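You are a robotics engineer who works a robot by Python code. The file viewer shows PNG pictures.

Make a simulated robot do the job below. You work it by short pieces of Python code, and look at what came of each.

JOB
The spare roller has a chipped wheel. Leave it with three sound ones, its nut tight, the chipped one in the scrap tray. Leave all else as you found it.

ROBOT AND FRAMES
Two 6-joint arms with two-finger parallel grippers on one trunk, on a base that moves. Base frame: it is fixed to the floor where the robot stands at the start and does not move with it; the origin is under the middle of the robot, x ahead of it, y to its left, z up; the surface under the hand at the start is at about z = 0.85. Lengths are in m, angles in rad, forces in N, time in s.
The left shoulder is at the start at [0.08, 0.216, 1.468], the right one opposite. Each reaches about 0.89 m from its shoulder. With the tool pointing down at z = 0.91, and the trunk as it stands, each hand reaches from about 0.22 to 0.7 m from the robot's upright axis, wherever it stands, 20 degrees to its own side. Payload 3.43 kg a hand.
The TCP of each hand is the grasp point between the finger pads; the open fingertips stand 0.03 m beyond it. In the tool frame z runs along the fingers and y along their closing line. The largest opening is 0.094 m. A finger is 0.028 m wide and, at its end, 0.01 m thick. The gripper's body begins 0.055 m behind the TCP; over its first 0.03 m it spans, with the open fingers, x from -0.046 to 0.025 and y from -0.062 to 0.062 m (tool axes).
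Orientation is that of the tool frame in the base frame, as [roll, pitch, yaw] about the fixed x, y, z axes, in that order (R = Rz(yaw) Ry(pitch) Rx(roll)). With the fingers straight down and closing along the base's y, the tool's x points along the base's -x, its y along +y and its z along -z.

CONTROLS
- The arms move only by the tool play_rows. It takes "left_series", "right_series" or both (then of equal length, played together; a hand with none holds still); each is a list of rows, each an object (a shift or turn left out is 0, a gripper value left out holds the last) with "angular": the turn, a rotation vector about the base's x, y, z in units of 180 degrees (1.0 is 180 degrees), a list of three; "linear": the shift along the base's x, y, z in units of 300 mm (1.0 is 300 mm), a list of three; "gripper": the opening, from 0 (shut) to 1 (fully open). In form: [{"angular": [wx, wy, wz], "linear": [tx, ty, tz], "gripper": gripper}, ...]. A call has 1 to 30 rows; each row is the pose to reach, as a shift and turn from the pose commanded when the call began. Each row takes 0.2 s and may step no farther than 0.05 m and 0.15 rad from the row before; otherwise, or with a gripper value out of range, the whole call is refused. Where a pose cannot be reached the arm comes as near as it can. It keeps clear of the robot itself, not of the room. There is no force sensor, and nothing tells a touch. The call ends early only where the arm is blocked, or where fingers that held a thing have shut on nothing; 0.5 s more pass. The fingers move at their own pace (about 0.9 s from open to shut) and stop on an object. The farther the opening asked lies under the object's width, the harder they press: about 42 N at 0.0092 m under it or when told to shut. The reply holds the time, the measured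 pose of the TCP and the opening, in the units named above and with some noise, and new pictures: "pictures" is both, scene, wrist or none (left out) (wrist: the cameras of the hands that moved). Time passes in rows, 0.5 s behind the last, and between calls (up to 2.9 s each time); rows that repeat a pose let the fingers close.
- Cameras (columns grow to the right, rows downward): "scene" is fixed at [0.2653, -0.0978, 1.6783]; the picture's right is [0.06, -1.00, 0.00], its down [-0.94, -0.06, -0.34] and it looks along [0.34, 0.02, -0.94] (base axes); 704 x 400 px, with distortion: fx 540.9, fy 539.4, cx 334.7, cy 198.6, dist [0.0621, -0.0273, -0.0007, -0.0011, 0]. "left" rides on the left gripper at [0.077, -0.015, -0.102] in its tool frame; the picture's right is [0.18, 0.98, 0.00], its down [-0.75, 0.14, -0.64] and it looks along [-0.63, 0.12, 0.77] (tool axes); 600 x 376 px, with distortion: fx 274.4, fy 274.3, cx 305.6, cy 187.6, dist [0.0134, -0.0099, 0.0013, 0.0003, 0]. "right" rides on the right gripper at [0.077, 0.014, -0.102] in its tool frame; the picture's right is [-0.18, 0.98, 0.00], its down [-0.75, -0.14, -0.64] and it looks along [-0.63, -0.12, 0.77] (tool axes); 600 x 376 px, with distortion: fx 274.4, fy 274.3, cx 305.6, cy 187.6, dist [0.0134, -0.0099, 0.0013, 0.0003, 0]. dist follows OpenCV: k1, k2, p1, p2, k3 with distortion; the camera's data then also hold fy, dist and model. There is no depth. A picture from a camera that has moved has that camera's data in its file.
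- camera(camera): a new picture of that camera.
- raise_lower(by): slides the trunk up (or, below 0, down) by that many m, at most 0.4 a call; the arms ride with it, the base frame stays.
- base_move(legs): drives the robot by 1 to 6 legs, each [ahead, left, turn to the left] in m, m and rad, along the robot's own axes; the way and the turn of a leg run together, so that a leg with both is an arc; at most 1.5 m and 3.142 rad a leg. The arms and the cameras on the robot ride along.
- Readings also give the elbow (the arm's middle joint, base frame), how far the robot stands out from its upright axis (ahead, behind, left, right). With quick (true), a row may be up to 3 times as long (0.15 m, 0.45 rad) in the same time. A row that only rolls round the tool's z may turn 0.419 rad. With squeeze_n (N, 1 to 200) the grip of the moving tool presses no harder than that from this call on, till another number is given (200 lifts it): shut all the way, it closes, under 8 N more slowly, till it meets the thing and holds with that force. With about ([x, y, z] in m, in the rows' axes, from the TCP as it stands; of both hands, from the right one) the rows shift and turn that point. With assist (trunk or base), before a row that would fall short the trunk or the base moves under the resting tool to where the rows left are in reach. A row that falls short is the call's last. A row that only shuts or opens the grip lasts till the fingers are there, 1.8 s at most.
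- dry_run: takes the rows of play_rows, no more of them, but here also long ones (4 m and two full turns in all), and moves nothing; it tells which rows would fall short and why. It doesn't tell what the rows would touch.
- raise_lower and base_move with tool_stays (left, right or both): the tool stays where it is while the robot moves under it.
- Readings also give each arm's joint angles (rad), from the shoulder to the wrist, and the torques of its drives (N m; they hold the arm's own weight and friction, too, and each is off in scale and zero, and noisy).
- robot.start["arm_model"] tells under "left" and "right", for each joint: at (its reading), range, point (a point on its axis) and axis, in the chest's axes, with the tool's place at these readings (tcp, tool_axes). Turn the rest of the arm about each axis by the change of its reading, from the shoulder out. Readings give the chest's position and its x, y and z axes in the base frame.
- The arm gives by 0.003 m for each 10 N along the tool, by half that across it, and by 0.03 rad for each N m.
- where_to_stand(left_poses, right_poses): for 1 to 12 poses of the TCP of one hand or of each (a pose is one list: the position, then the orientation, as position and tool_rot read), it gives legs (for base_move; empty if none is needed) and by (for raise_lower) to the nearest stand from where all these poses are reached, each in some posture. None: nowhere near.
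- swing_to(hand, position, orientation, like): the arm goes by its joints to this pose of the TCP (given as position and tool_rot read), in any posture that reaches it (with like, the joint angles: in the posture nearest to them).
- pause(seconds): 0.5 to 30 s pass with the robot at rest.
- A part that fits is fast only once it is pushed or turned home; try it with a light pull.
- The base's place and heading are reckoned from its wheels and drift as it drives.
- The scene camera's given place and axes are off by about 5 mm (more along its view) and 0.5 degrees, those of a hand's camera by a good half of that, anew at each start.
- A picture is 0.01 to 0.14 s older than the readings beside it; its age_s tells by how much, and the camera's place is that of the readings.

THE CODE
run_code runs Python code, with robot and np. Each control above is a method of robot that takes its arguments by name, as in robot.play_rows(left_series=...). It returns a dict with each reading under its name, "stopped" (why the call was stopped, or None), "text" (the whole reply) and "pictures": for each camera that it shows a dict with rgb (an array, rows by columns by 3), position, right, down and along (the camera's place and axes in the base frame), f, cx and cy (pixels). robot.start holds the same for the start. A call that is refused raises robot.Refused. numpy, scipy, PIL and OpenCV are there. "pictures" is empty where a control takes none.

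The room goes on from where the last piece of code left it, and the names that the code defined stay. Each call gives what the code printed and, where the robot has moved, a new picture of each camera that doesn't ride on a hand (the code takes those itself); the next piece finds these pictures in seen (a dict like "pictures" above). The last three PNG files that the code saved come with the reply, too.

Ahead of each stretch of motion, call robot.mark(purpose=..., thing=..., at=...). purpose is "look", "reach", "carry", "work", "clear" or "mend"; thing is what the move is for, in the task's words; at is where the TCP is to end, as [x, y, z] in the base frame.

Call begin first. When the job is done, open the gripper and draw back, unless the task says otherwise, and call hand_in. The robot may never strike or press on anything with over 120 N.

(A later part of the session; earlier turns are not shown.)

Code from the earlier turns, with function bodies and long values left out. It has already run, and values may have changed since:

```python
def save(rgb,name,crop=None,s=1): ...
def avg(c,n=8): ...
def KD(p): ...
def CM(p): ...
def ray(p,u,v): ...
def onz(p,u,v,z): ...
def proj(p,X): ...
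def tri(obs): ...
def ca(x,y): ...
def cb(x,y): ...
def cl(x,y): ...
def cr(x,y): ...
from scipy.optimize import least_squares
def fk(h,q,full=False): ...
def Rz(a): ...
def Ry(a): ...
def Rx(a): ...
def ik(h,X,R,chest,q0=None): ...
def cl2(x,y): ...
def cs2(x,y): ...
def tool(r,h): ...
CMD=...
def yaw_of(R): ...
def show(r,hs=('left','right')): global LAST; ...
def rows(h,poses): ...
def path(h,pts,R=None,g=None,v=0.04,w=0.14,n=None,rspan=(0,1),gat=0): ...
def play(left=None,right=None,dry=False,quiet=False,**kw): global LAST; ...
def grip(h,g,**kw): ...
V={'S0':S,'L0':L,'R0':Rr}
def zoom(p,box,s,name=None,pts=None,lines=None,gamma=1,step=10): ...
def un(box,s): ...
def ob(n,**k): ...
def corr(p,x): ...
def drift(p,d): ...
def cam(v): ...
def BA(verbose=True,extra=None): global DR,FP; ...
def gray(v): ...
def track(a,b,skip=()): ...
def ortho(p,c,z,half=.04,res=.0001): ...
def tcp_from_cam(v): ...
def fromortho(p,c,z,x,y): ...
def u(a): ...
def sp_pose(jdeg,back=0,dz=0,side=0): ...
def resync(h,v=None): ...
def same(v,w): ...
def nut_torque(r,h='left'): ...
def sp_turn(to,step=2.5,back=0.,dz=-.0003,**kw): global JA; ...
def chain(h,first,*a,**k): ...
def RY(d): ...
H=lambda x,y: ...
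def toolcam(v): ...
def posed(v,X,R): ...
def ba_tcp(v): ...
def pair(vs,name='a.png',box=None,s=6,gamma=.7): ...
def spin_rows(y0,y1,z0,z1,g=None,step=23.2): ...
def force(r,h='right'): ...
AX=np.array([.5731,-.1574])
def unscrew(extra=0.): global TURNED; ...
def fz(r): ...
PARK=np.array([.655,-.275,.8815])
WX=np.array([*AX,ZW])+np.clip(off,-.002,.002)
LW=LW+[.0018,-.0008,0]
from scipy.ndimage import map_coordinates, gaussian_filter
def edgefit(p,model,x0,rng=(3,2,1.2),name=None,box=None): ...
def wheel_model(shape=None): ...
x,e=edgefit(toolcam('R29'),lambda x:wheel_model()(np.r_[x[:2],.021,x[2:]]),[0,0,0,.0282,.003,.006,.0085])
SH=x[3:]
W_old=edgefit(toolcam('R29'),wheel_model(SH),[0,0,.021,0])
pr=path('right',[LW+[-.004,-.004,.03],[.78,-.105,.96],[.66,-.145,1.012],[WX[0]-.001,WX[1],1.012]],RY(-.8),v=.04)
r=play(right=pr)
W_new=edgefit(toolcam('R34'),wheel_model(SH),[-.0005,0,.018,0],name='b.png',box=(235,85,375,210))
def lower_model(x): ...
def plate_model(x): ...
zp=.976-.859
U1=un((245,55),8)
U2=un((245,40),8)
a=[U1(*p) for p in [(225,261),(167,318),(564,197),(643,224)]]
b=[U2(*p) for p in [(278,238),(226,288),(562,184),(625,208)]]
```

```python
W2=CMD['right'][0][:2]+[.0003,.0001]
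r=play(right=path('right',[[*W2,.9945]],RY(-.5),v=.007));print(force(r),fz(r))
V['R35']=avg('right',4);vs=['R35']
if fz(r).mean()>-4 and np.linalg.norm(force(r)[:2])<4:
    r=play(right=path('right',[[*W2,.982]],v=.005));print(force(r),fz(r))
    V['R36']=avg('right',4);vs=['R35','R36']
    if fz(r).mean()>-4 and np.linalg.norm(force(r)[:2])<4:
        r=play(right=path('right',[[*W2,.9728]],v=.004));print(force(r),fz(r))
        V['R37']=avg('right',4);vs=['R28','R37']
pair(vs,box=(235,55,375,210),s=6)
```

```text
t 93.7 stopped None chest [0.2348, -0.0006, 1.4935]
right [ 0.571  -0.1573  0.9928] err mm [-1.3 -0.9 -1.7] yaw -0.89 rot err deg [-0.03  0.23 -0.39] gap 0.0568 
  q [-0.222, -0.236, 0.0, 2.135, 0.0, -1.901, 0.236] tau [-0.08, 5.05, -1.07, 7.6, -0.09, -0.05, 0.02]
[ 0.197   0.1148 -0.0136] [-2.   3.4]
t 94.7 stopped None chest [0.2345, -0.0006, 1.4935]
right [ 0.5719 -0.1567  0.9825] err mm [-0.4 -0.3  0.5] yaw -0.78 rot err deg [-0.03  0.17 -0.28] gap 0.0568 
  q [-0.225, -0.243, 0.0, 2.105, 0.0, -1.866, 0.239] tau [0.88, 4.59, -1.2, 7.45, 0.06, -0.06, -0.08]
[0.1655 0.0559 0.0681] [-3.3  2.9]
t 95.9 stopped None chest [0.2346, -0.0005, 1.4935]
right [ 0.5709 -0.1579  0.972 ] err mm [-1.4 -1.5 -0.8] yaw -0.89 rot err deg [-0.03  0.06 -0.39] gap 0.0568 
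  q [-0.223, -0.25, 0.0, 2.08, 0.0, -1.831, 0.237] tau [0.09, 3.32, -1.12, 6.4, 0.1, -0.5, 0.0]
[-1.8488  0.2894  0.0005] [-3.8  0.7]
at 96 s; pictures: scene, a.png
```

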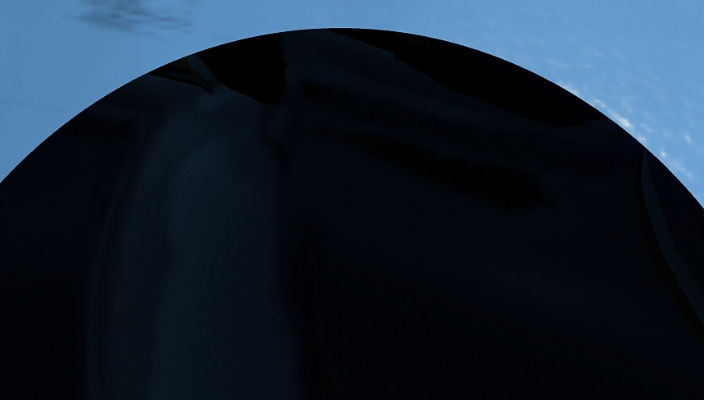

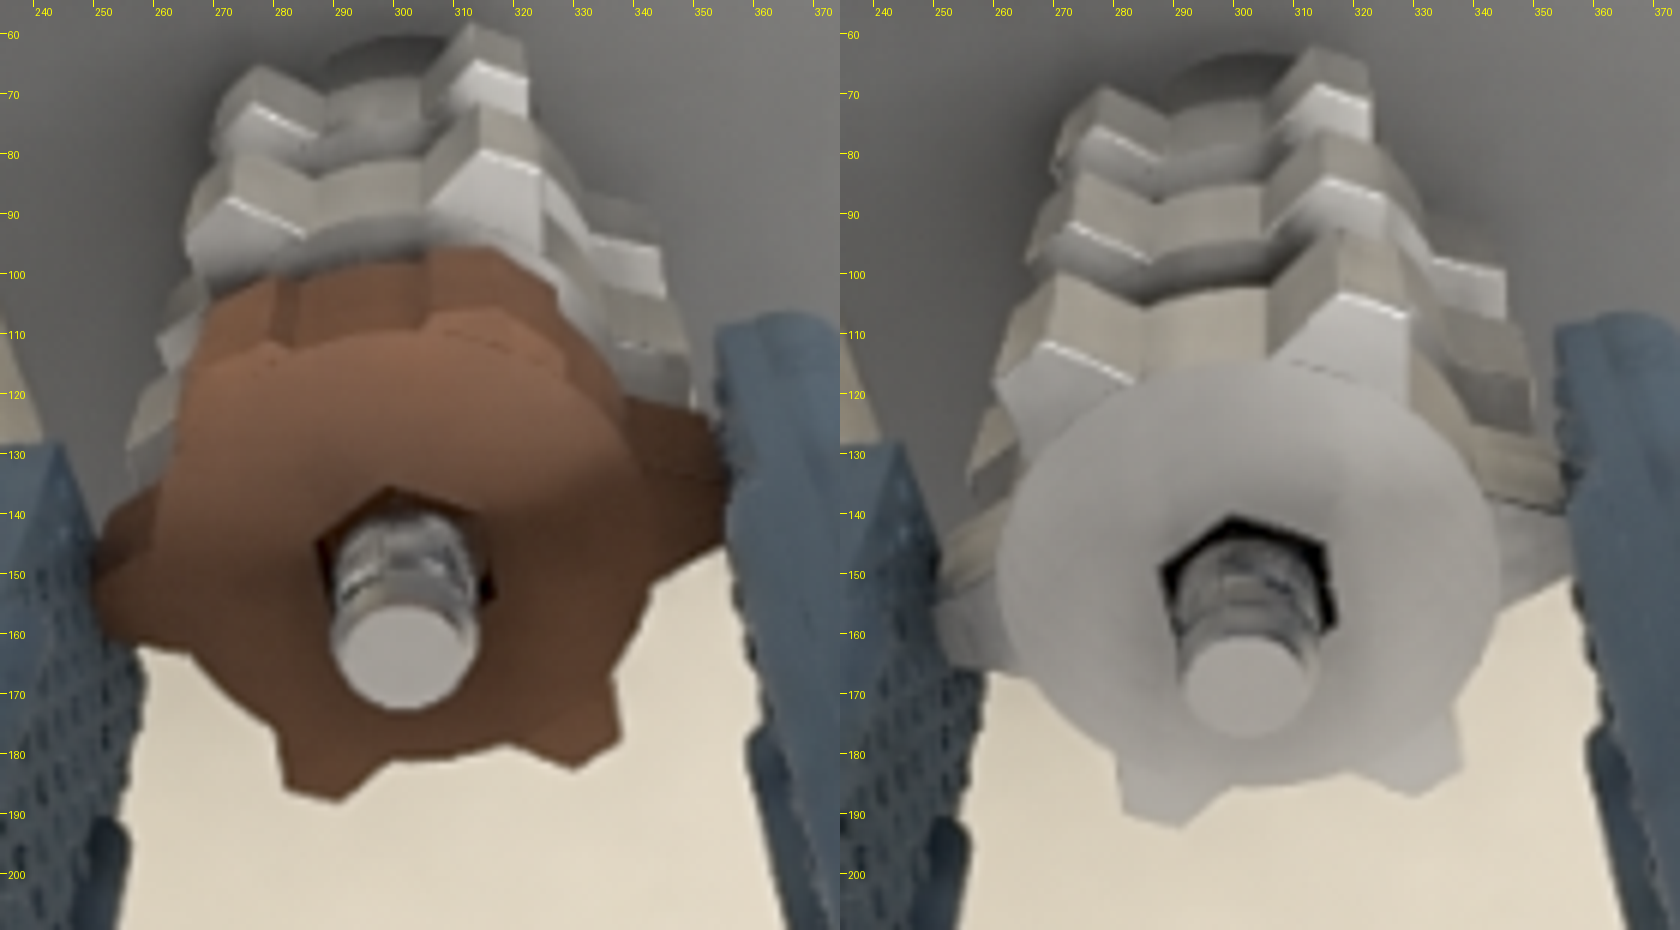

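```python
r=grip('right',.77);V['R38']=avg('right',4)
NP=PARK+RY(75)@np.array([.0006,.0003,0])+[0,0,.0002]
robot.mark(purpose='reach',thing='nut',at=NP.tolist())
pr=path('right',[[*W2,1.002],[.61,-.215,1.008],[.651,-.271,.95],NP+[0,0,.02],NP],RY(75),g=.4,v=.035,rspan=(.2,.9),gat=.3)
r=play(right=pr);print(force(r))
V['R39']=avg('right',4);pair(['R25','R39'],box=(250,95,355,190));pair(['R27','R38'],'b.png',box=(235,55,375,210),s=5)
```

```text
t 96.6 stopped None chest [0.2344, -0.0006, 1.4934]
right [ 0.5704 -0.1585  0.9732] err mm [-1.9 -2.1  0.4] yaw -0.32 rot err deg [0.02 0.06 0.18] gap 0.0726 
  q [-0.223, -0.251, 0.0, 2.079, 0.0, -1.827, 0.23] tau [0.03, 4.04, -1.17, 6.89, -0.07, -0.06, -0.04]
t 100.3 stopped None chest [0.2346, -0.0006, 1.4935]
right [ 0.6528 -0.2759  0.88  ] err mm [-1.8 -0.4 -0.4] yaw 75.03 rot err deg [-0.06  0.23  0.03] gap 0.0372 
  q [0.173, -0.028, 0.0, 1.574, -0.002, -1.548, -1.484] tau [0.37, 9.79, -0.91, 5.9, 0.04, 0.33, -0.02]
[ 1.887 -0.06   0.015]
at 100 s; pictures: scene, a.png, b.png
```

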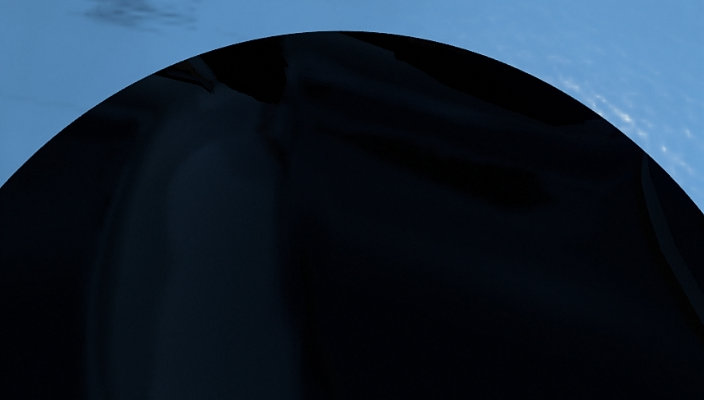

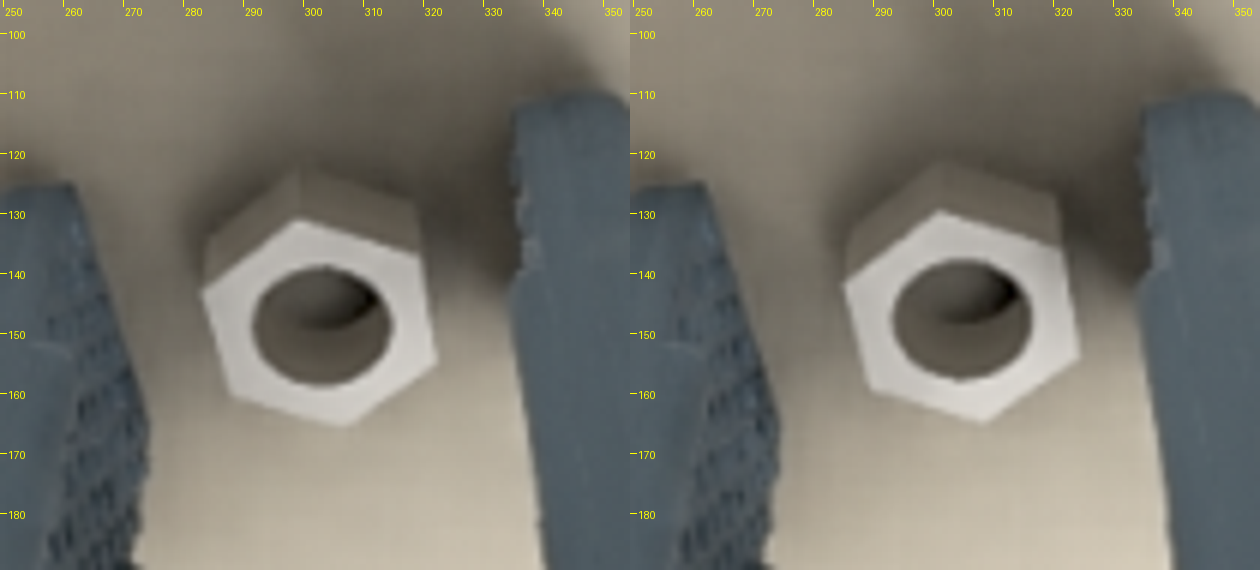

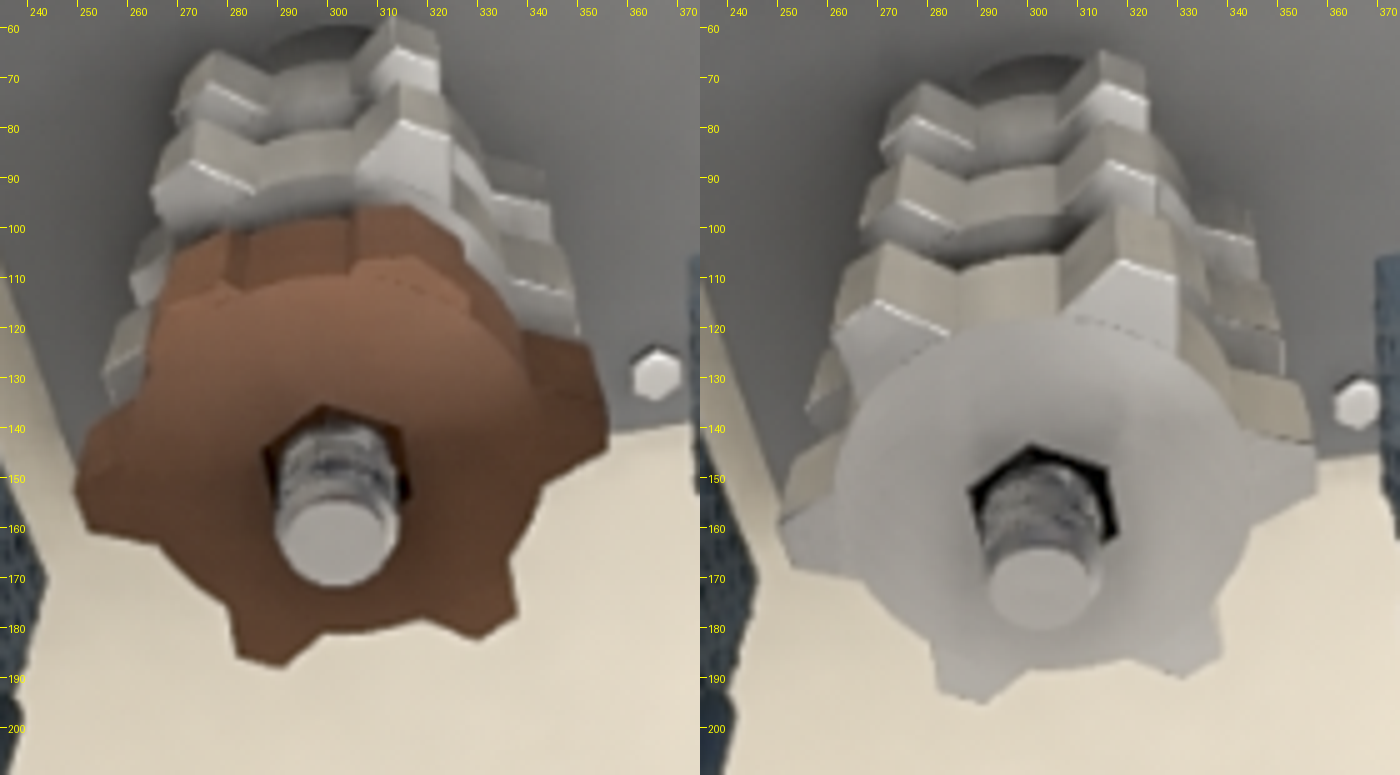

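```python
NP2=NP+RY(75)@np.array([.001,.001,0])+[0,0,.0005]
r=play(right=[(NP2,RY(75),None),(NP2,RY(75),0.)],squeeze_n=16)
V['R40']=avg('right',4)
if .017<r['right_finger_gap']<.0195:
    robot.mark(purpose='carry',thing='nut onto the stud',at=[*AX,.992])
    r=play(right=path('right',[NP2+[0,0,.03],[.647,-.265,.97],[.605,-.205,1.012],[*AX,1.010]],RY(149.2),v=.035,rspan=(.1,1)));print(force(r))
    V['R41']=avg('right',4)
pair(['R22','R41'],box=(245,55,360,180),s=7)
```

```text
t 102.4 stopped None chest [0.2346, -0.0005, 1.4935]
right [ 0.6515 -0.2769  0.8801] err mm [-1.8 -0.7 -0.8] yaw 75.03 rot err deg [-0.11  0.24  0.03] gap 0.0185 
  q [0.176, -0.03, 0.0, 1.58, -0.002, -1.55, -1.487] tau [0.75, 8.73, -1.08, 6.84, -0.08, -0.06, -0.03]
t 105.5 stopped None chest [0.2344, -0.0005, 1.4935]
right [ 0.5699 -0.1598  1.0096] err mm [-3.2 -2.4 -0.4] yaw 149.29 rot err deg [ 0.28 -0.16  0.09] gap 0.0185 
  q [-0.213, -0.232, 0.0, 2.18, 0.005, -1.944, -2.391] tau [0.62, 4.88, -1.23, 6.57, 0.01, -0.02, -0.04]
[0.3418 0.0703 0.0346]
at 105 s; pictures: scene, a.png
```

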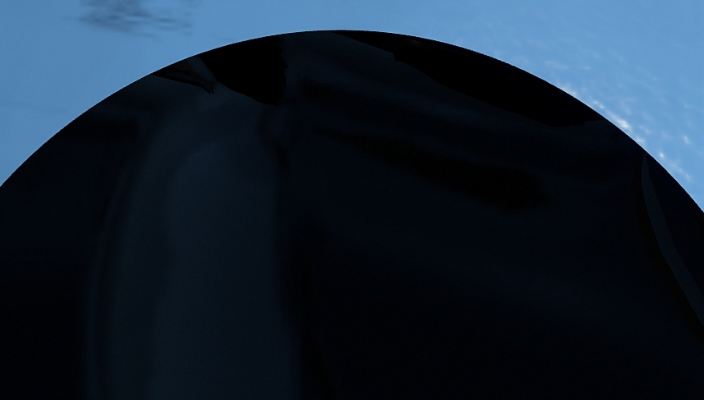

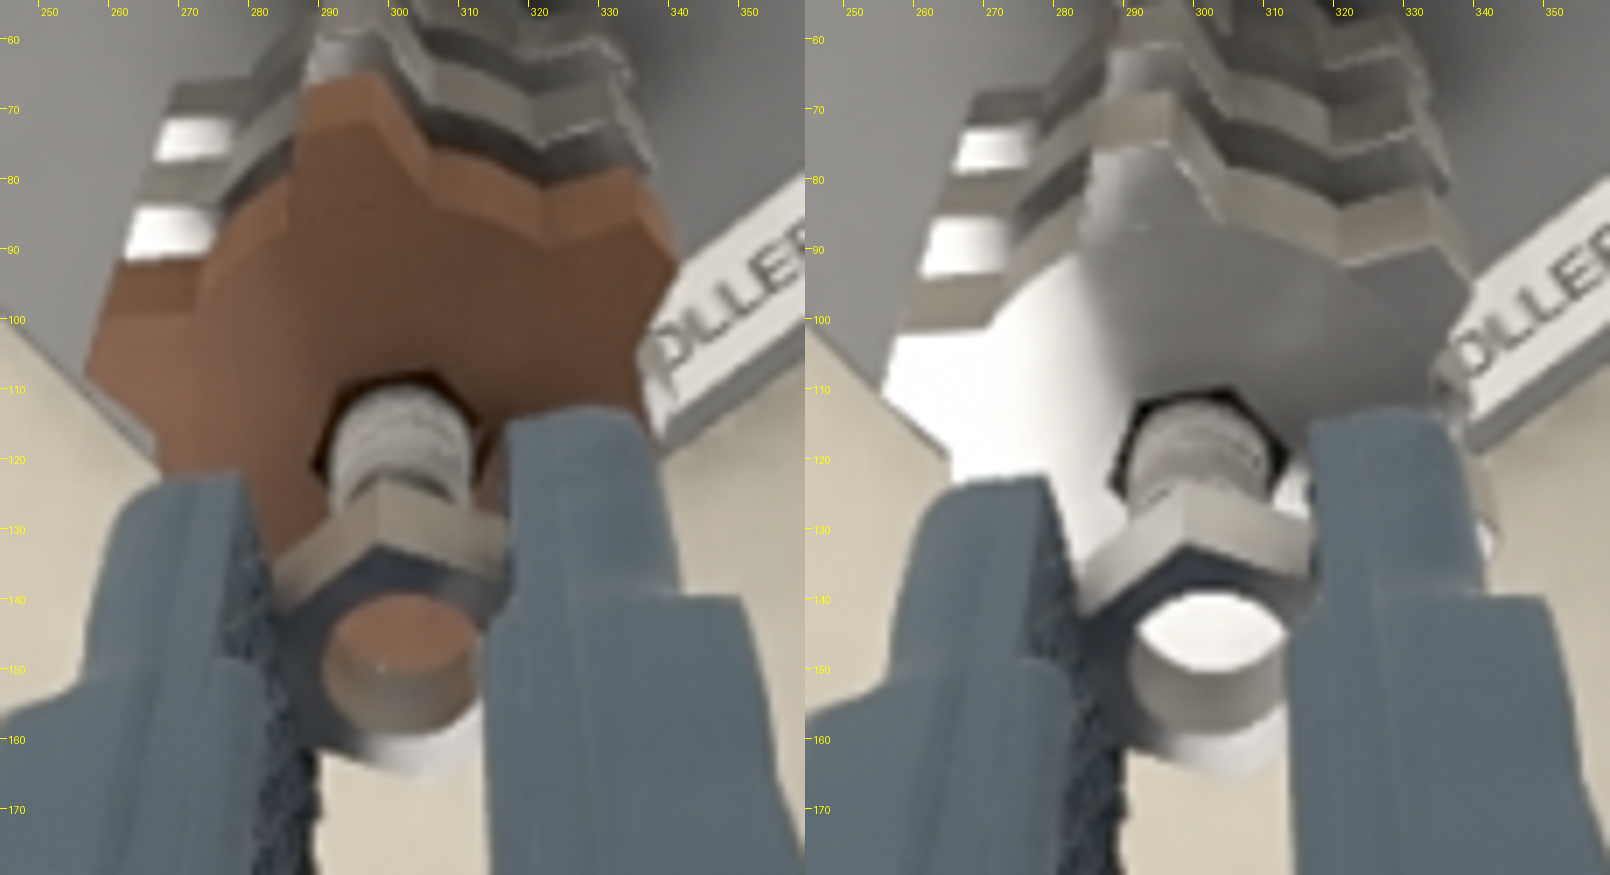

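```python
U=un((245,55),7);tc=toolcam('R41')
a=onz(tc,*U(399,449),.0548);b=onz(tc,*U(391.5,468),.0548);nc=onz(tc,*U(404,665),.0205);print(a,b,nc)
d=RY(149.2)@np.r_[(b-(a+nc)/2)[:2],0];print(d)
AX2=AX+d[:2]
r=play(right=path('right',[[*AX2,1.0005]],v=.005));print(force(r),fz(r))
V['R42']=avg('right',4);pair(['R21','R42'],box=(245,65,360,180),s=7)
```

```text
[ 0.0015 -0.0005  0.0548] [-0.0002 -0.0015  0.0548] [0.0007 0.0001 0.0205]
[-0.0004  0.0018  0.    ]
t 106.3 stopped None chest [0.2345, -0.0005, 1.4935]
right [ 0.5713 -0.1568  1.0006] err mm [-1.4 -1.2  0.1] yaw 149.17 rot err deg [-0.2  -0.15 -0.03] gap 0.0185 
  q [-0.225, -0.237, 0.0, 2.157, -0.003, -1.918, -2.381] tau [0.08, 4.73, -0.96, 7.09, -0.08, 0.01, -0.01]
[0.4723 0.0799 0.0135] [-3.7  1.7]
at 106 s; pictures: scene, a.png
```

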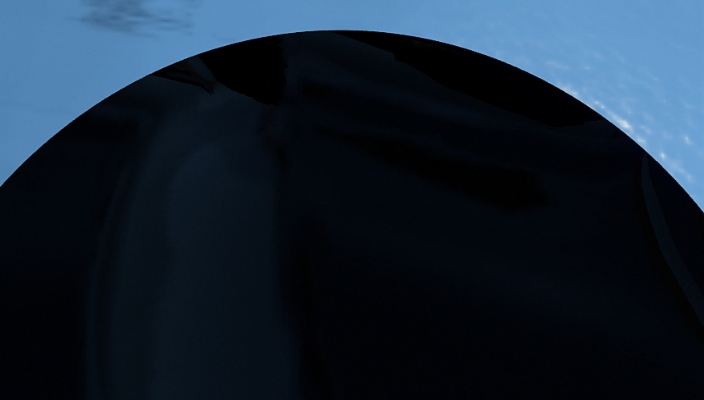

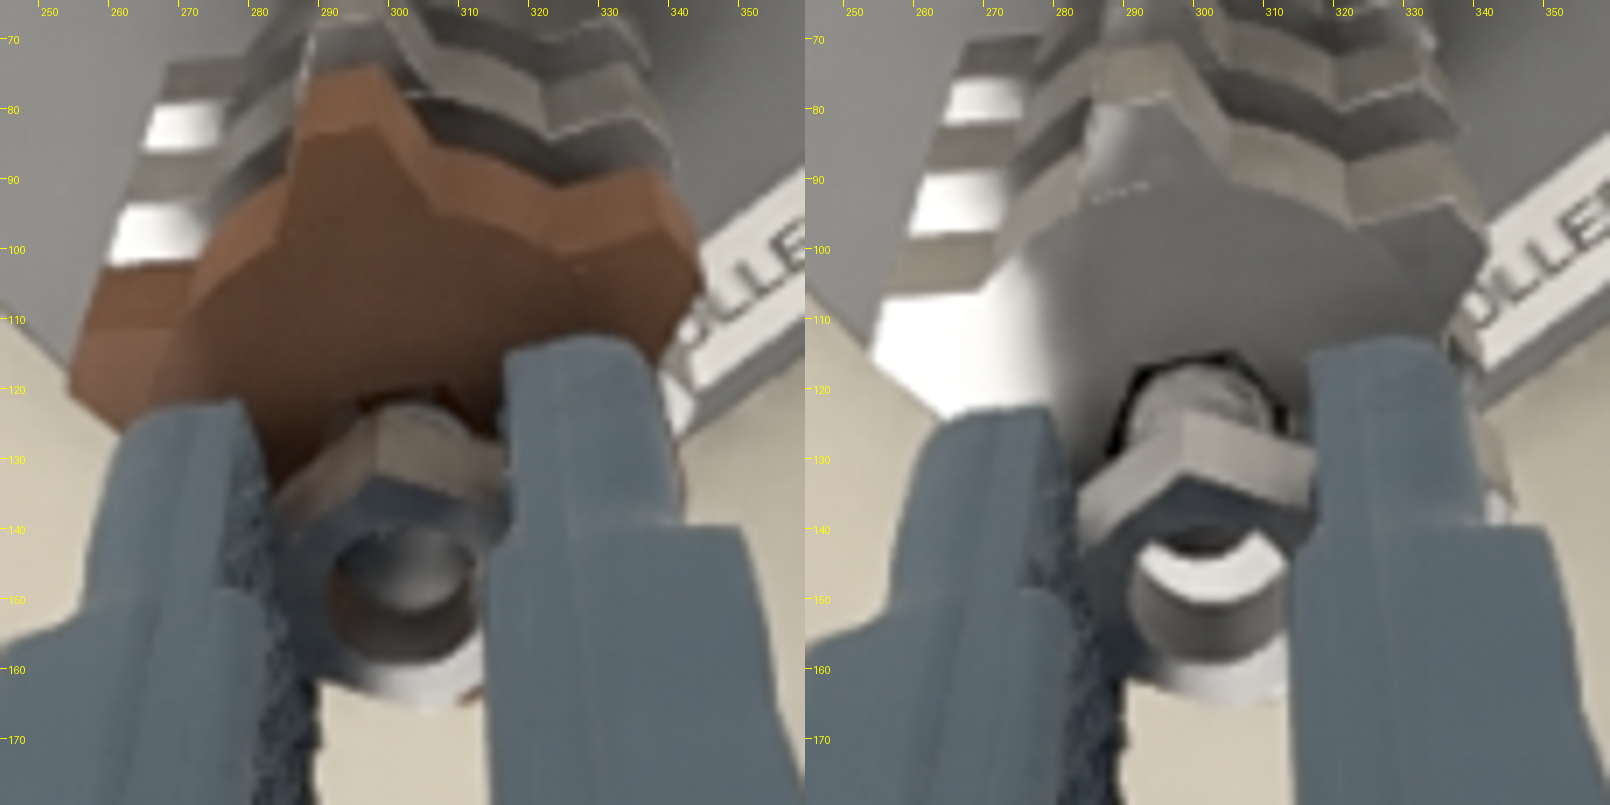

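```python
def top_model(x):
    rt,wt,wr,rb=SH;c=np.array(x[:3]);E=[]
    for a in (-60,0,60):
        e=u(np.radians(a)+x[3]);t=u(np.radians(a+90)+x[3])
        q=[c+.0215*e-wr*t,c+rt*e-wt*t,c+rt*e+wt*t,c+.0215*e+wr*t]
        E+={-60:[(q[0],q[1]),(q[1],q[2]),(q[2],q[3])],0:[(q[1],q[2])],60:[(q[0],q[1]),(q[2],q[3])]}[a]
    return E
def nut_model(x):
    c=np.array(x[:3]);f=lambda r,a:c+r*u(np.radians(a)+x[3])
    return [(f(.01097,a),f(.01097,a+60)) for a in (-60,0)]+[(f(x[4],a),f(x[4],a+15)) for a in list(range(-45,45,15))+list(range(135,270,15))]
for v,z in (('R17',.0305),('R20',.0355),('R21',.0395),('R22',.0548),('R41',.0548),('R42',.0452)):
    print(v,edgefit(toolcam(v),lambda x:top_model([x[0],x[1],z,x[2]]),[.001,-.0005,0],name='a.png',box=(245,65,360,180)),edgefit(toolcam(v),lambda x:nut_model([x[0],x[1],.0205,0,x[2]]),[.0007,0,.0062],rng=(1.5,1)))
```

```text
R17 (array([0.0014, 0.    , 0.003 ]), 0.18) (array([0.0007, 0.0001, 0.0061]), 0.22)
R20 (array([ 0.0014,  0.0001, -0.0048]), 0.16) (array([0.0014, 0.0002, 0.0063]), 0.11)
R21 (array([ 0.0007,  0.0001, -0.0037]), 0.12) (array([0.0003, 0.0003, 0.0063]), 0.16)
R22 (array([ 0.0013, -0.0003, -0.0005]), 0.16) (array([0.0003, 0.0003, 0.0062]), 0.09)
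R41 (array([-0.0003, -0.0012,  0.0022]), 0.18) (array([0.0005, 0.0003, 0.0062]), 0.12)
R42 (array([ 0.0009, -0.0006,  0.0018]), 0.25) (array([0.0004, 0.0002, 0.0062]), 0.11)
at 106 s; pictures: a.png
```

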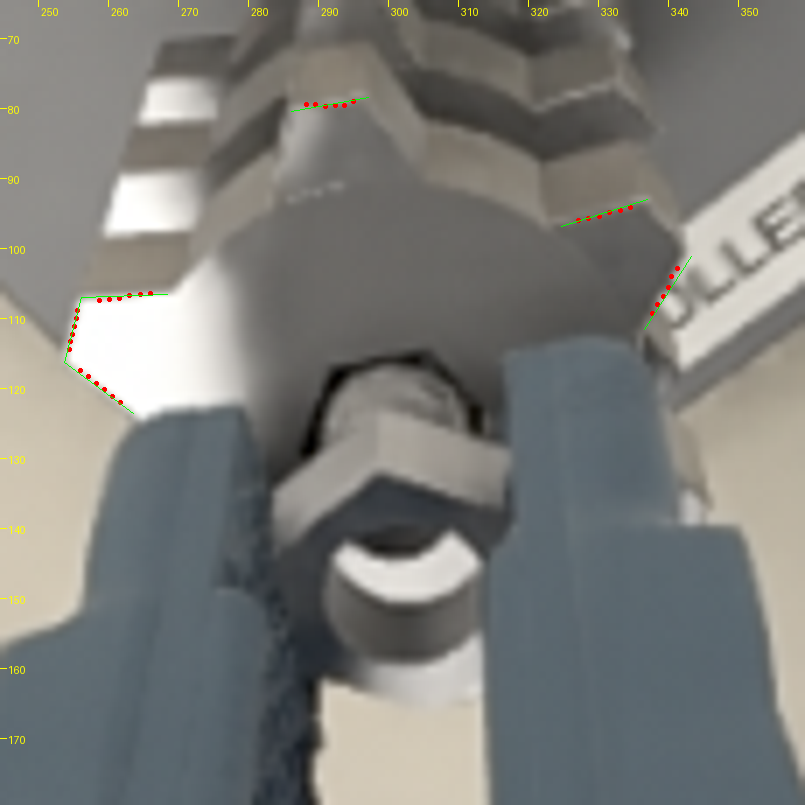

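```python
AX2=AX2+(RY(149.2)@np.array([.0004,-.0007,0]))[:2]
r=play(right=[(np.array([*AX2,z]),RY(149.2),None) for z in (.9995,.9975,.9955,.9935,.9915,.9905)]);print(force(r),fz(r))
V['R43']=avg('right',4);pair(['R20','R21','R43'],box=(265,85,345,180),s=7)
```

```text
t 107.6 stopped None chest [0.2324, 0.0009, 1.4935]
right [ 0.5703 -0.1557  0.9964] err mm [-3.1 -0.5  5.9] yaw 149.23 rot err deg [-0.37 -0.45  0.03] gap 0.0188 
  q [-0.232, -0.236, 0.0, 2.143, -0.007, -1.902, -2.375] tau [-0.25, 1.5, -1.16, 2.15, 0.15, 0.42, -0.01]
[1.961  1.5431 0.0144] [-19.4 -15.1]
at 108 s; pictures: scene, a.png
```

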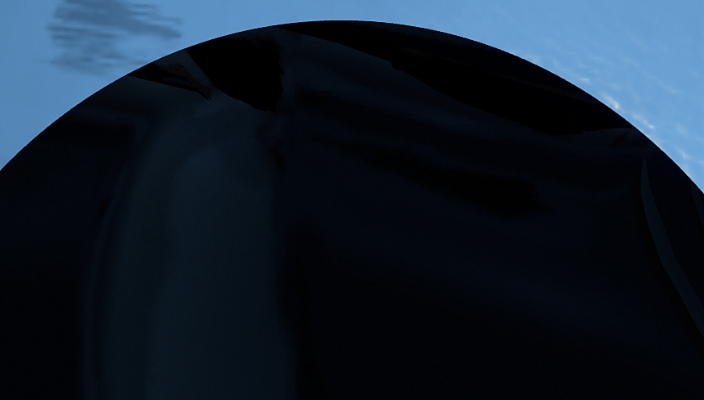

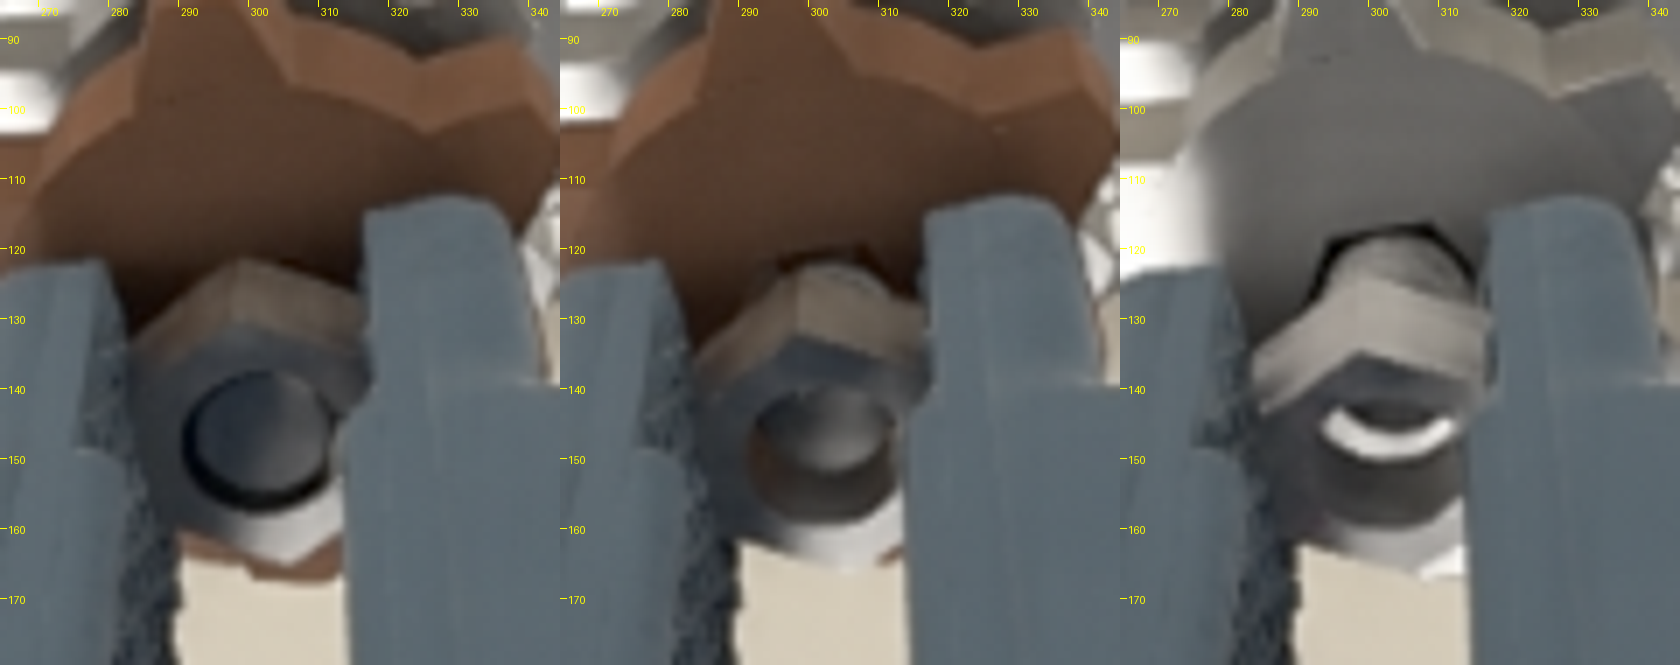

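```python
def nut3(x):
    c=np.array(x[:3]);Q=Ry(x[3]);f=lambda r,a,z:c+Q@(r*u(np.radians(a))+[0,0,z]);h=.005
    return [(f(.01097,a,-h),f(.01097,a+60,-h)) for a in (-60,0,180)]+[(f(.01097,-60,h),f(.01097,0,h))]+[(f(.0062,a,-h),f(.0062,a+15,-h)) for a in list(range(135,240,15))+[-60,30]]+[(f(.0062,a,h),f(.0062,a+15,h)) for a in range(150,240,15)]
print(edgefit(toolcam('R42'),lambda x:nut3([x[0],x[1],.0255,x[2]]),[.0004,0,0],rng=(1.5,1)))
print(edgefit(toolcam('R43'),lambda x:nut3([x[0],x[1],.0255,x[2]]),[.0004,0,.12],rng=(2,1.5,1),name='a.png',box=(275,105,335,175)))
pair(['R21','R42','R43'],'b.png',box=(280,112,322,172),s=13)
```

```text
(array([ 0.0003,  0.0003, -0.0114]), 0.13)
(array([-0.0001,  0.0003,  0.0728]), 0.1)
at 108 s; pictures: a.png, b.png
```

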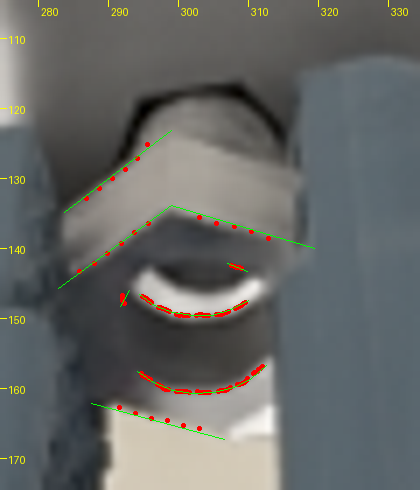

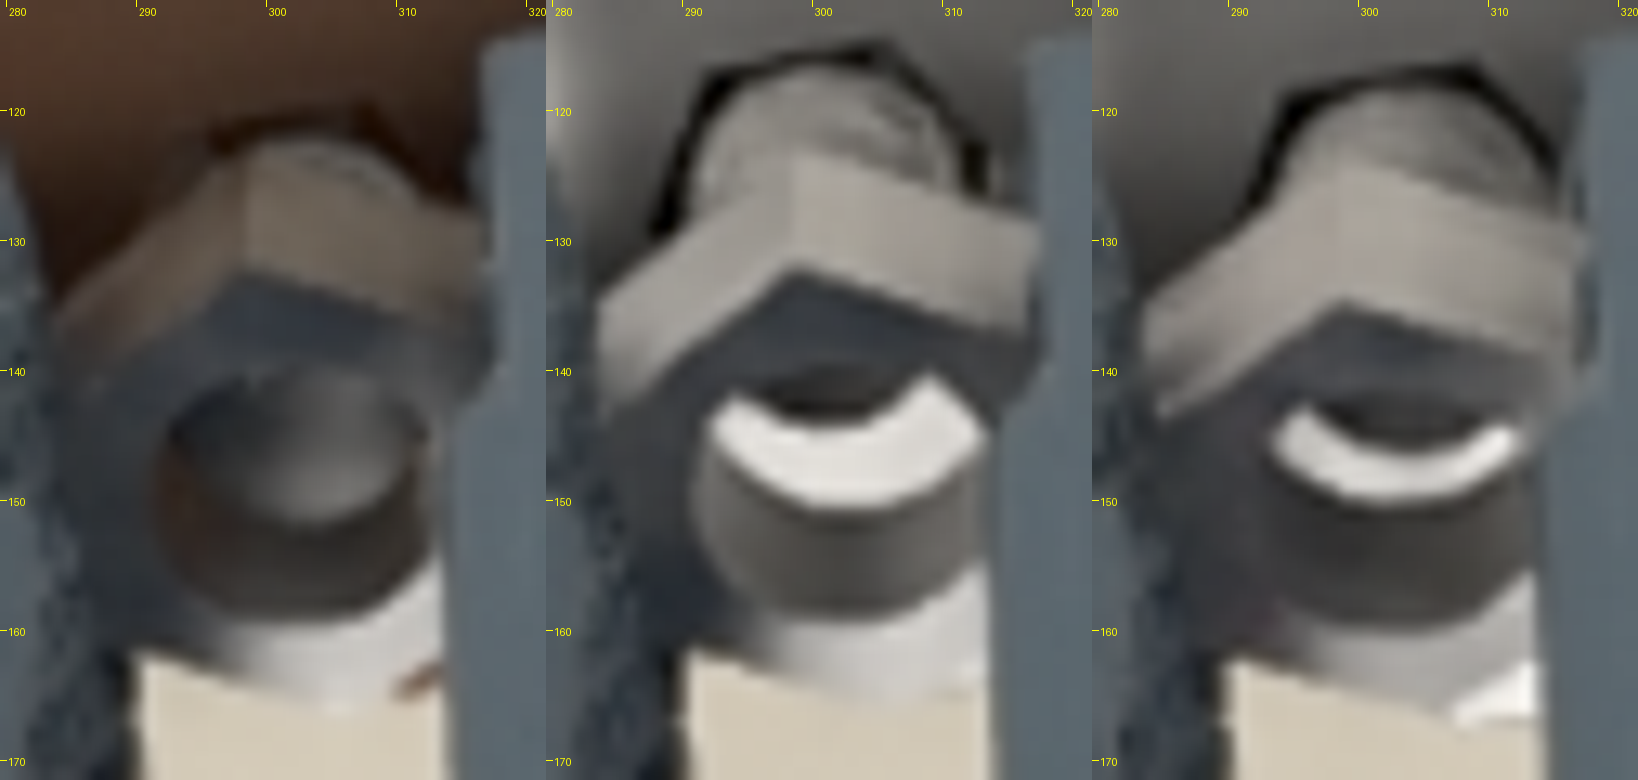

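```python
robot.mark(purpose='mend',thing='nut onto the stud',at=[*AX2,.992])
AX3=AX2+(RY(149.2)@np.array([.0014,.0002,0]))[:2]
r=play(right=[(np.array([*AX2,.996]),RY(149.2),None),(np.array([*AX2,.9992]),RY(149.2),None),(np.array([*AX3,.9992]),RY(149.2),None),(np.array([*AX3,.9978]),RY(149.2),None)]);print(force(r),fz(r))
V['R44']=avg('right',4);pair(['R21','R43','R44'],'b.png',box=(280,112,322,172),s=13)
```

```text
t 108.7 stopped None chest [0.2341, 0.0013, 1.4924]
right [ 0.5714 -0.1581  0.9977] err mm [-3.1 -2.  -0.1] yaw 149.17 rot err deg [-0.2  -0.15 -0.03] gap 0.0183 
  q [-0.223, -0.23, 0.0, 2.143, -0.003, -1.911, -2.382] tau [-0.28, 4.78, -0.94, 6.41, -0.13, 0.3, 0.04]
[ 1.6859  0.4335 -0.0302] [-6.3 -1.2]
at 109 s; pictures: scene, b.png
```

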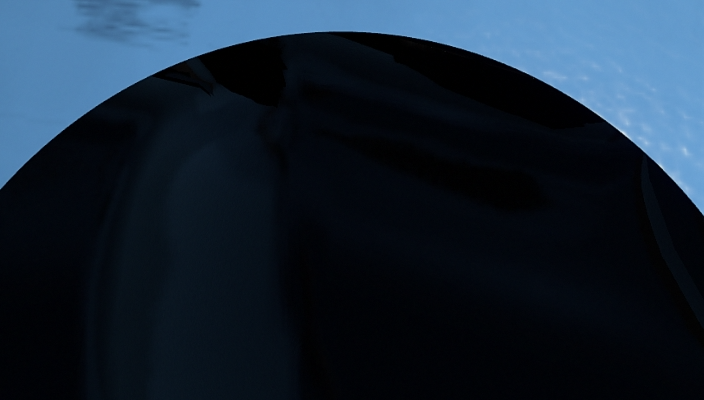

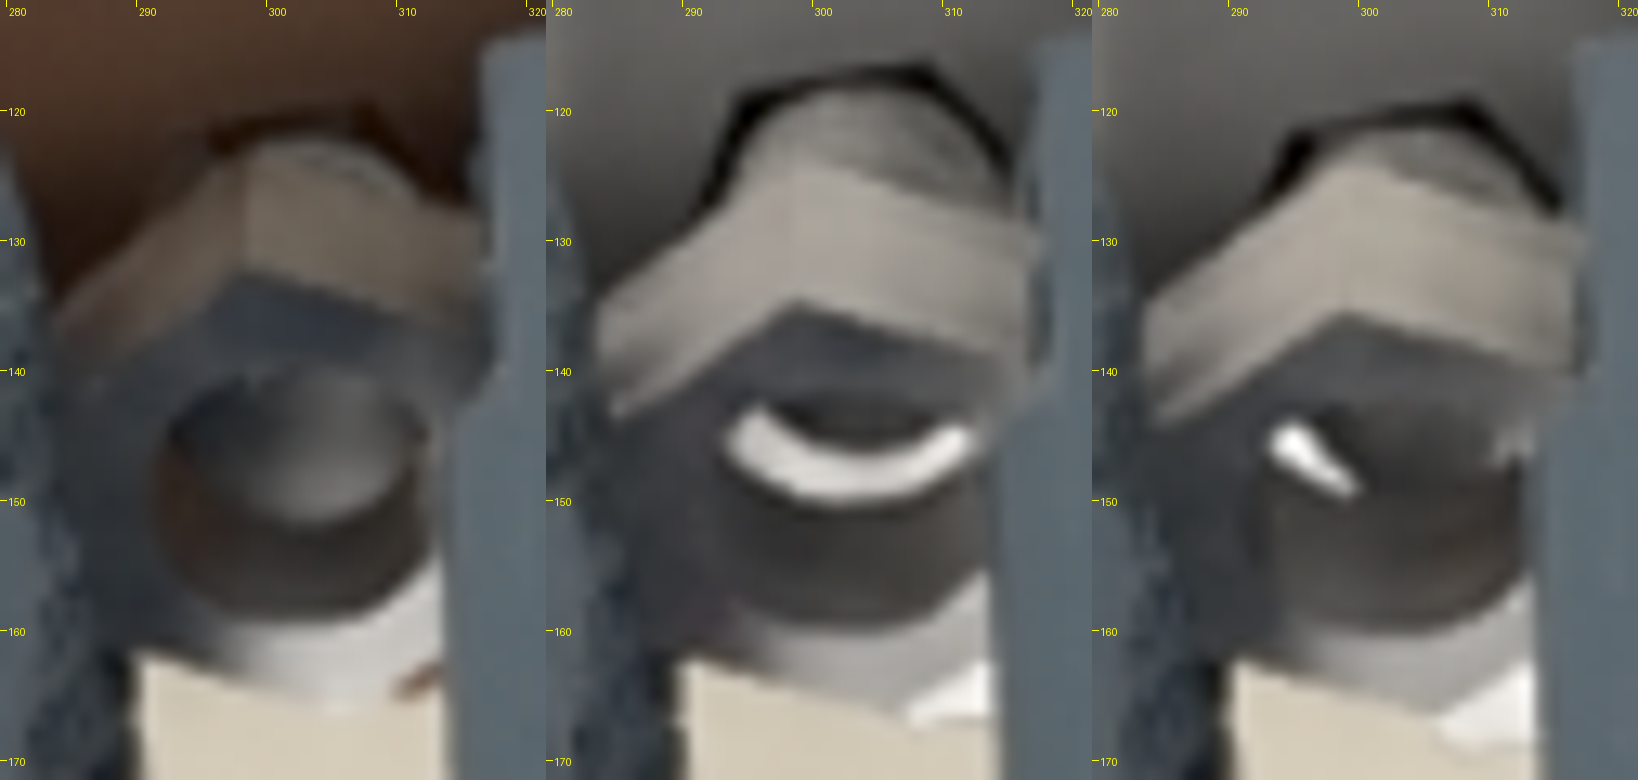

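```python
V['R44']=avg('right',16)
for v in ('R21','R43','R44'): V['R_'+v]=dict(V[v],rgb=np.clip((V[v]['rgb']-15)*4.5,0,255))
pair(['R_R21','R_R43','R_R44'],'b.png',box=(282,125,322,170),s=13,gamma=1)
print(edgefit(toolcam('R44'),lambda x:nut3([x[0],x[1],.0252,x[2]]),[.0,0,.1],rng=(1.5,1)))
for v,z in (('R21',.0405),('R42',.0452),('R43',.042),('R44',.0425)):
    print(v,tcp_from_cam(v),edgefit(toolcam(v),lambda x:top_model([x[0],x[1],z,x[2]]),[.001,.0005,0]))
save(V['R44']['rgb'],'a.png',s=2)
```

```text
(array([-0.0001,  0.0002,  0.1028]), 0.21)
R21 [ 0.5724 -0.1585  0.9949] (array([ 0.0003, -0.0001, -0.0023]), 0.2)
R42 [ 0.5709 -0.1575  1.0007] (array([ 0.0009, -0.0005,  0.0015]), 0.22)
R43 [ 0.5718 -0.1561  0.9961] (array([ 0.0011,  0.0012, -0.0018]), 0.19)
R44 [ 0.5728 -0.1572  0.9986] (array([-0.0009,  0.001 , -0.0013]), 0.15)
at 109 s; pictures: b.png, a.png
```

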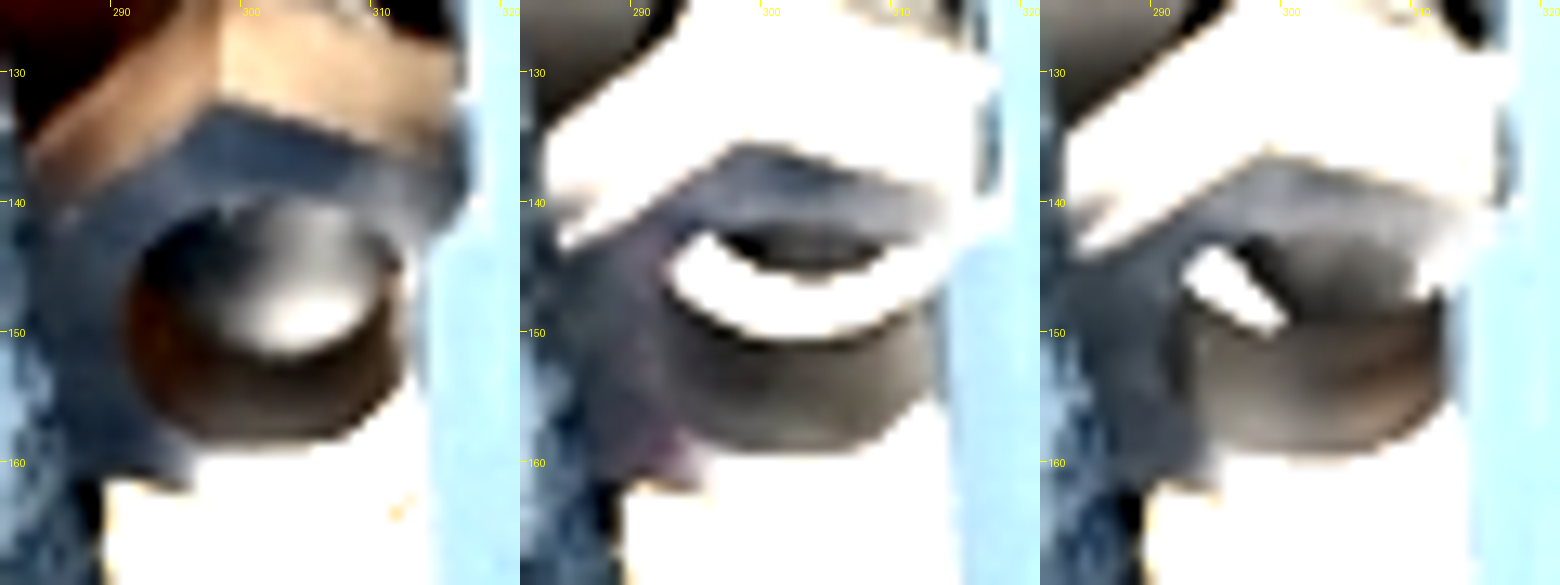

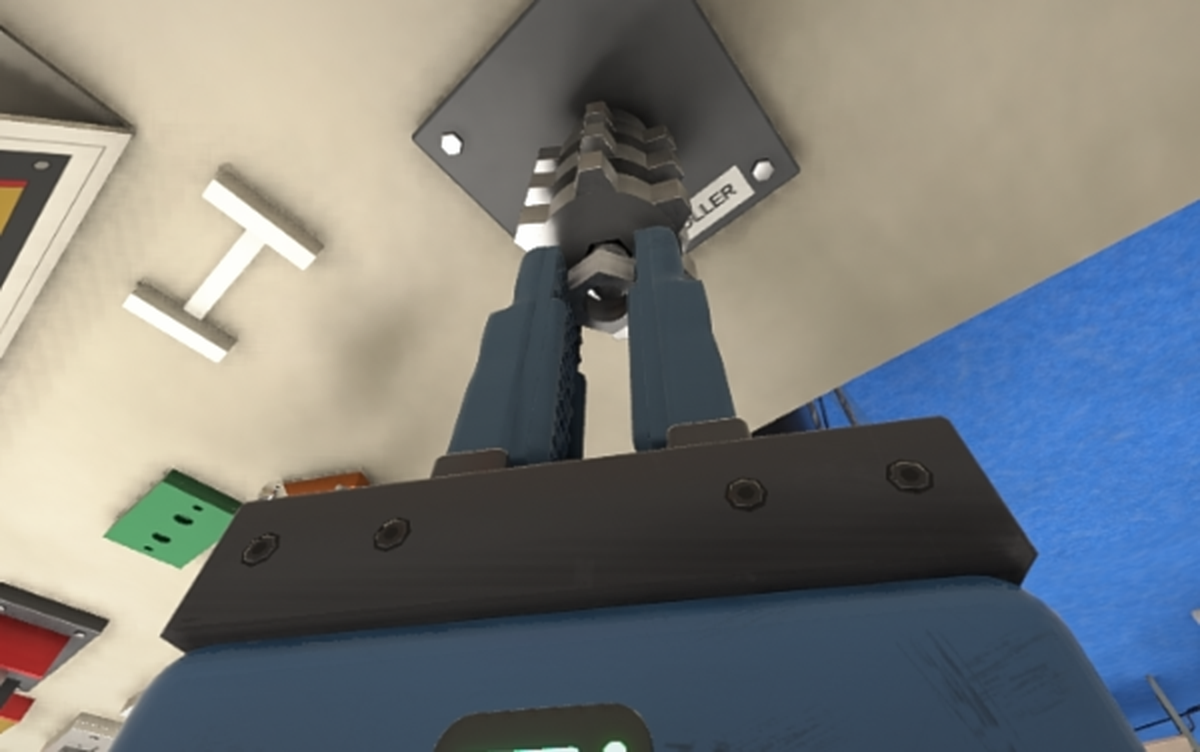

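```python
AX4=AX3+(RY(149.2)@np.array([-.0007,.0010,0]))[:2];print(AX,AX2,AX3,AX4)
r=play(right=[(np.array([*AX4,z]),RY(149.2),None) for z in (.9976,.9965,.9952)]);print(force(r),fz(r))
V['R45']=avg('right',8);pair(['R21','R44','R45'],'b.png',box=(280,112,322,172),s=13,gamma=.55)
print(edgefit(toolcam('R45'),lambda x:top_model([x[0],x[1],.0402,x[2]]),[.0,.0005,0]))
```

```text
[ 0.5731 -0.1574] [ 0.5734 -0.1552] [ 0.5745 -0.1561] [ 0.5734 -0.1566]
t 109.6 stopped None chest [0.2351, -0.0006, 1.4926]
right [ 0.5717 -0.1572  0.9952] err mm [-1.7 -0.6  0. ] yaw 149.17 rot err deg [-0.2  -0.15 -0.03] gap 0.0183 
  q [-0.225, -0.236, 0.0, 2.138, -0.003, -1.901, -2.381] tau [0.38, 4.58, -1.06, 6.62, -0.09, 0.01, 0.02]
[ 0.5029 -0.0535 -0.0203] [-4.3  0.1]
(array([-0.0006,  0.0004,  0.0006]), 0.1)
at 110 s; pictures: scene, b.png
```

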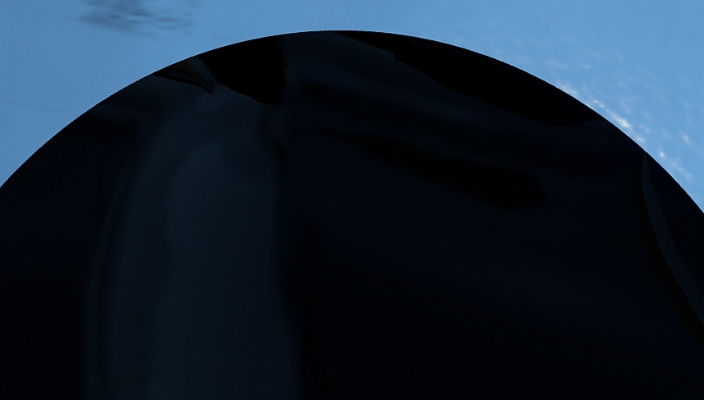

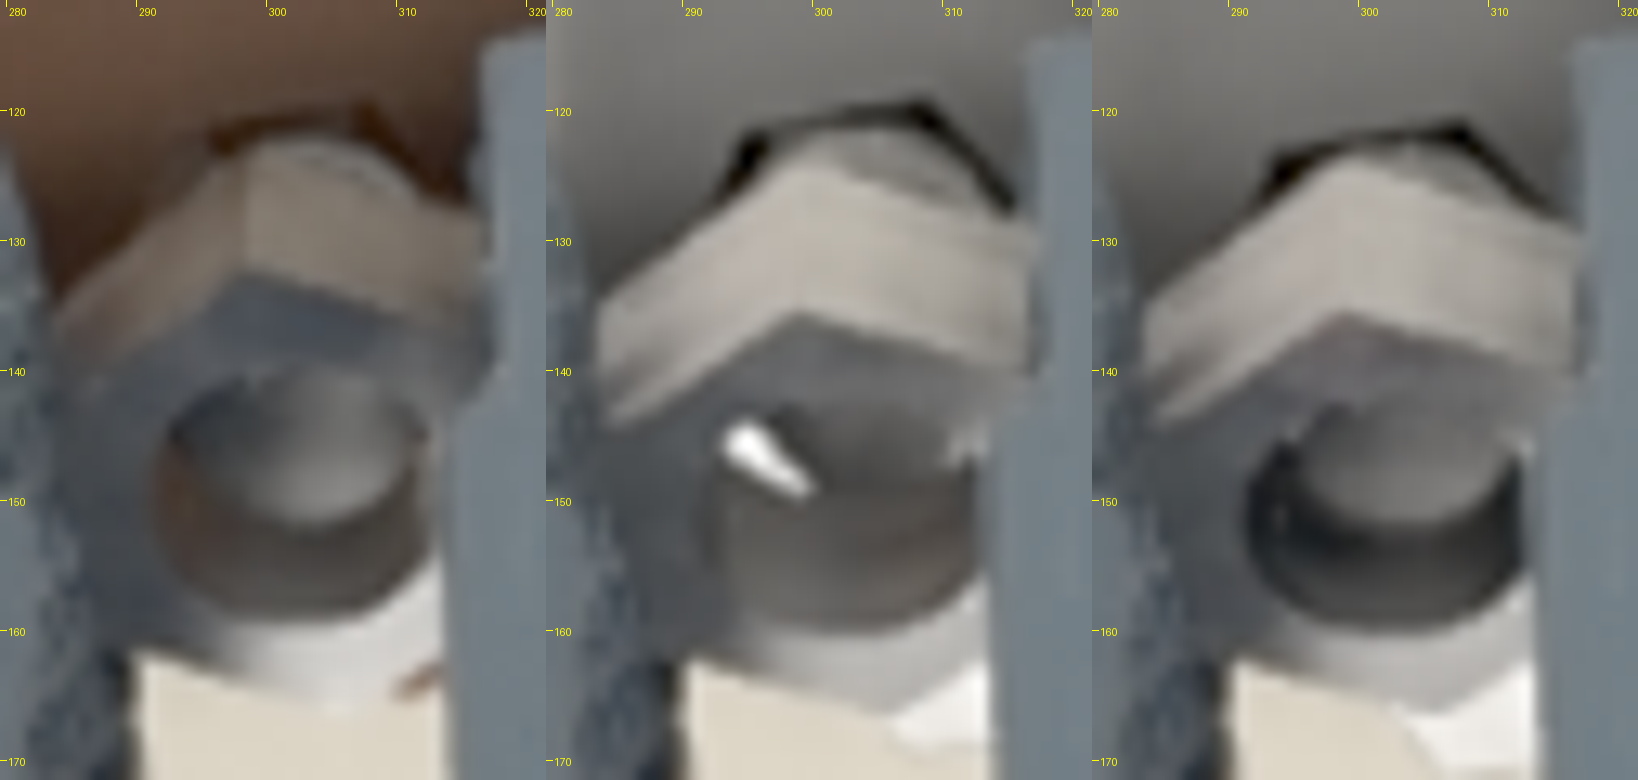

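```python
r=play(right=[(np.array([*AX4,z]),RY(149.2),None) for z in (.9938,.9923)]);print(force(r),fz(r))
V['R46']=avg('right',8);pair(['R20','R45','R46'],'b.png',box=(280,112,322,172),s=13,gamma=.55)
print(edgefit(toolcam('R46'),lambda x:top_model([x[0],x[1],.0373,x[2]]),[.0,.0005,0]))
```

```text
t 110.5 stopped None chest [0.2352, -0.0007, 1.4926]
right [ 0.572  -0.158   0.9935] err mm [-1.4 -1.4  1.2] yaw 149.17 rot err deg [-0.15 -0.31 -0.03] gap 0.0183 
  q [-0.225, -0.239, 0.0, 2.135, -0.003, -1.892, -2.381] tau [0.49, 5.1, -1.08, 6.52, -0.03, -0.04, -0.05]
[ 0.2769 -0.0446  0.0464] [-1.7 -0.1]
(array([0.0003, 0.0003, 0.0007]), 0.13)
at 110 s; pictures: scene, b.png
```

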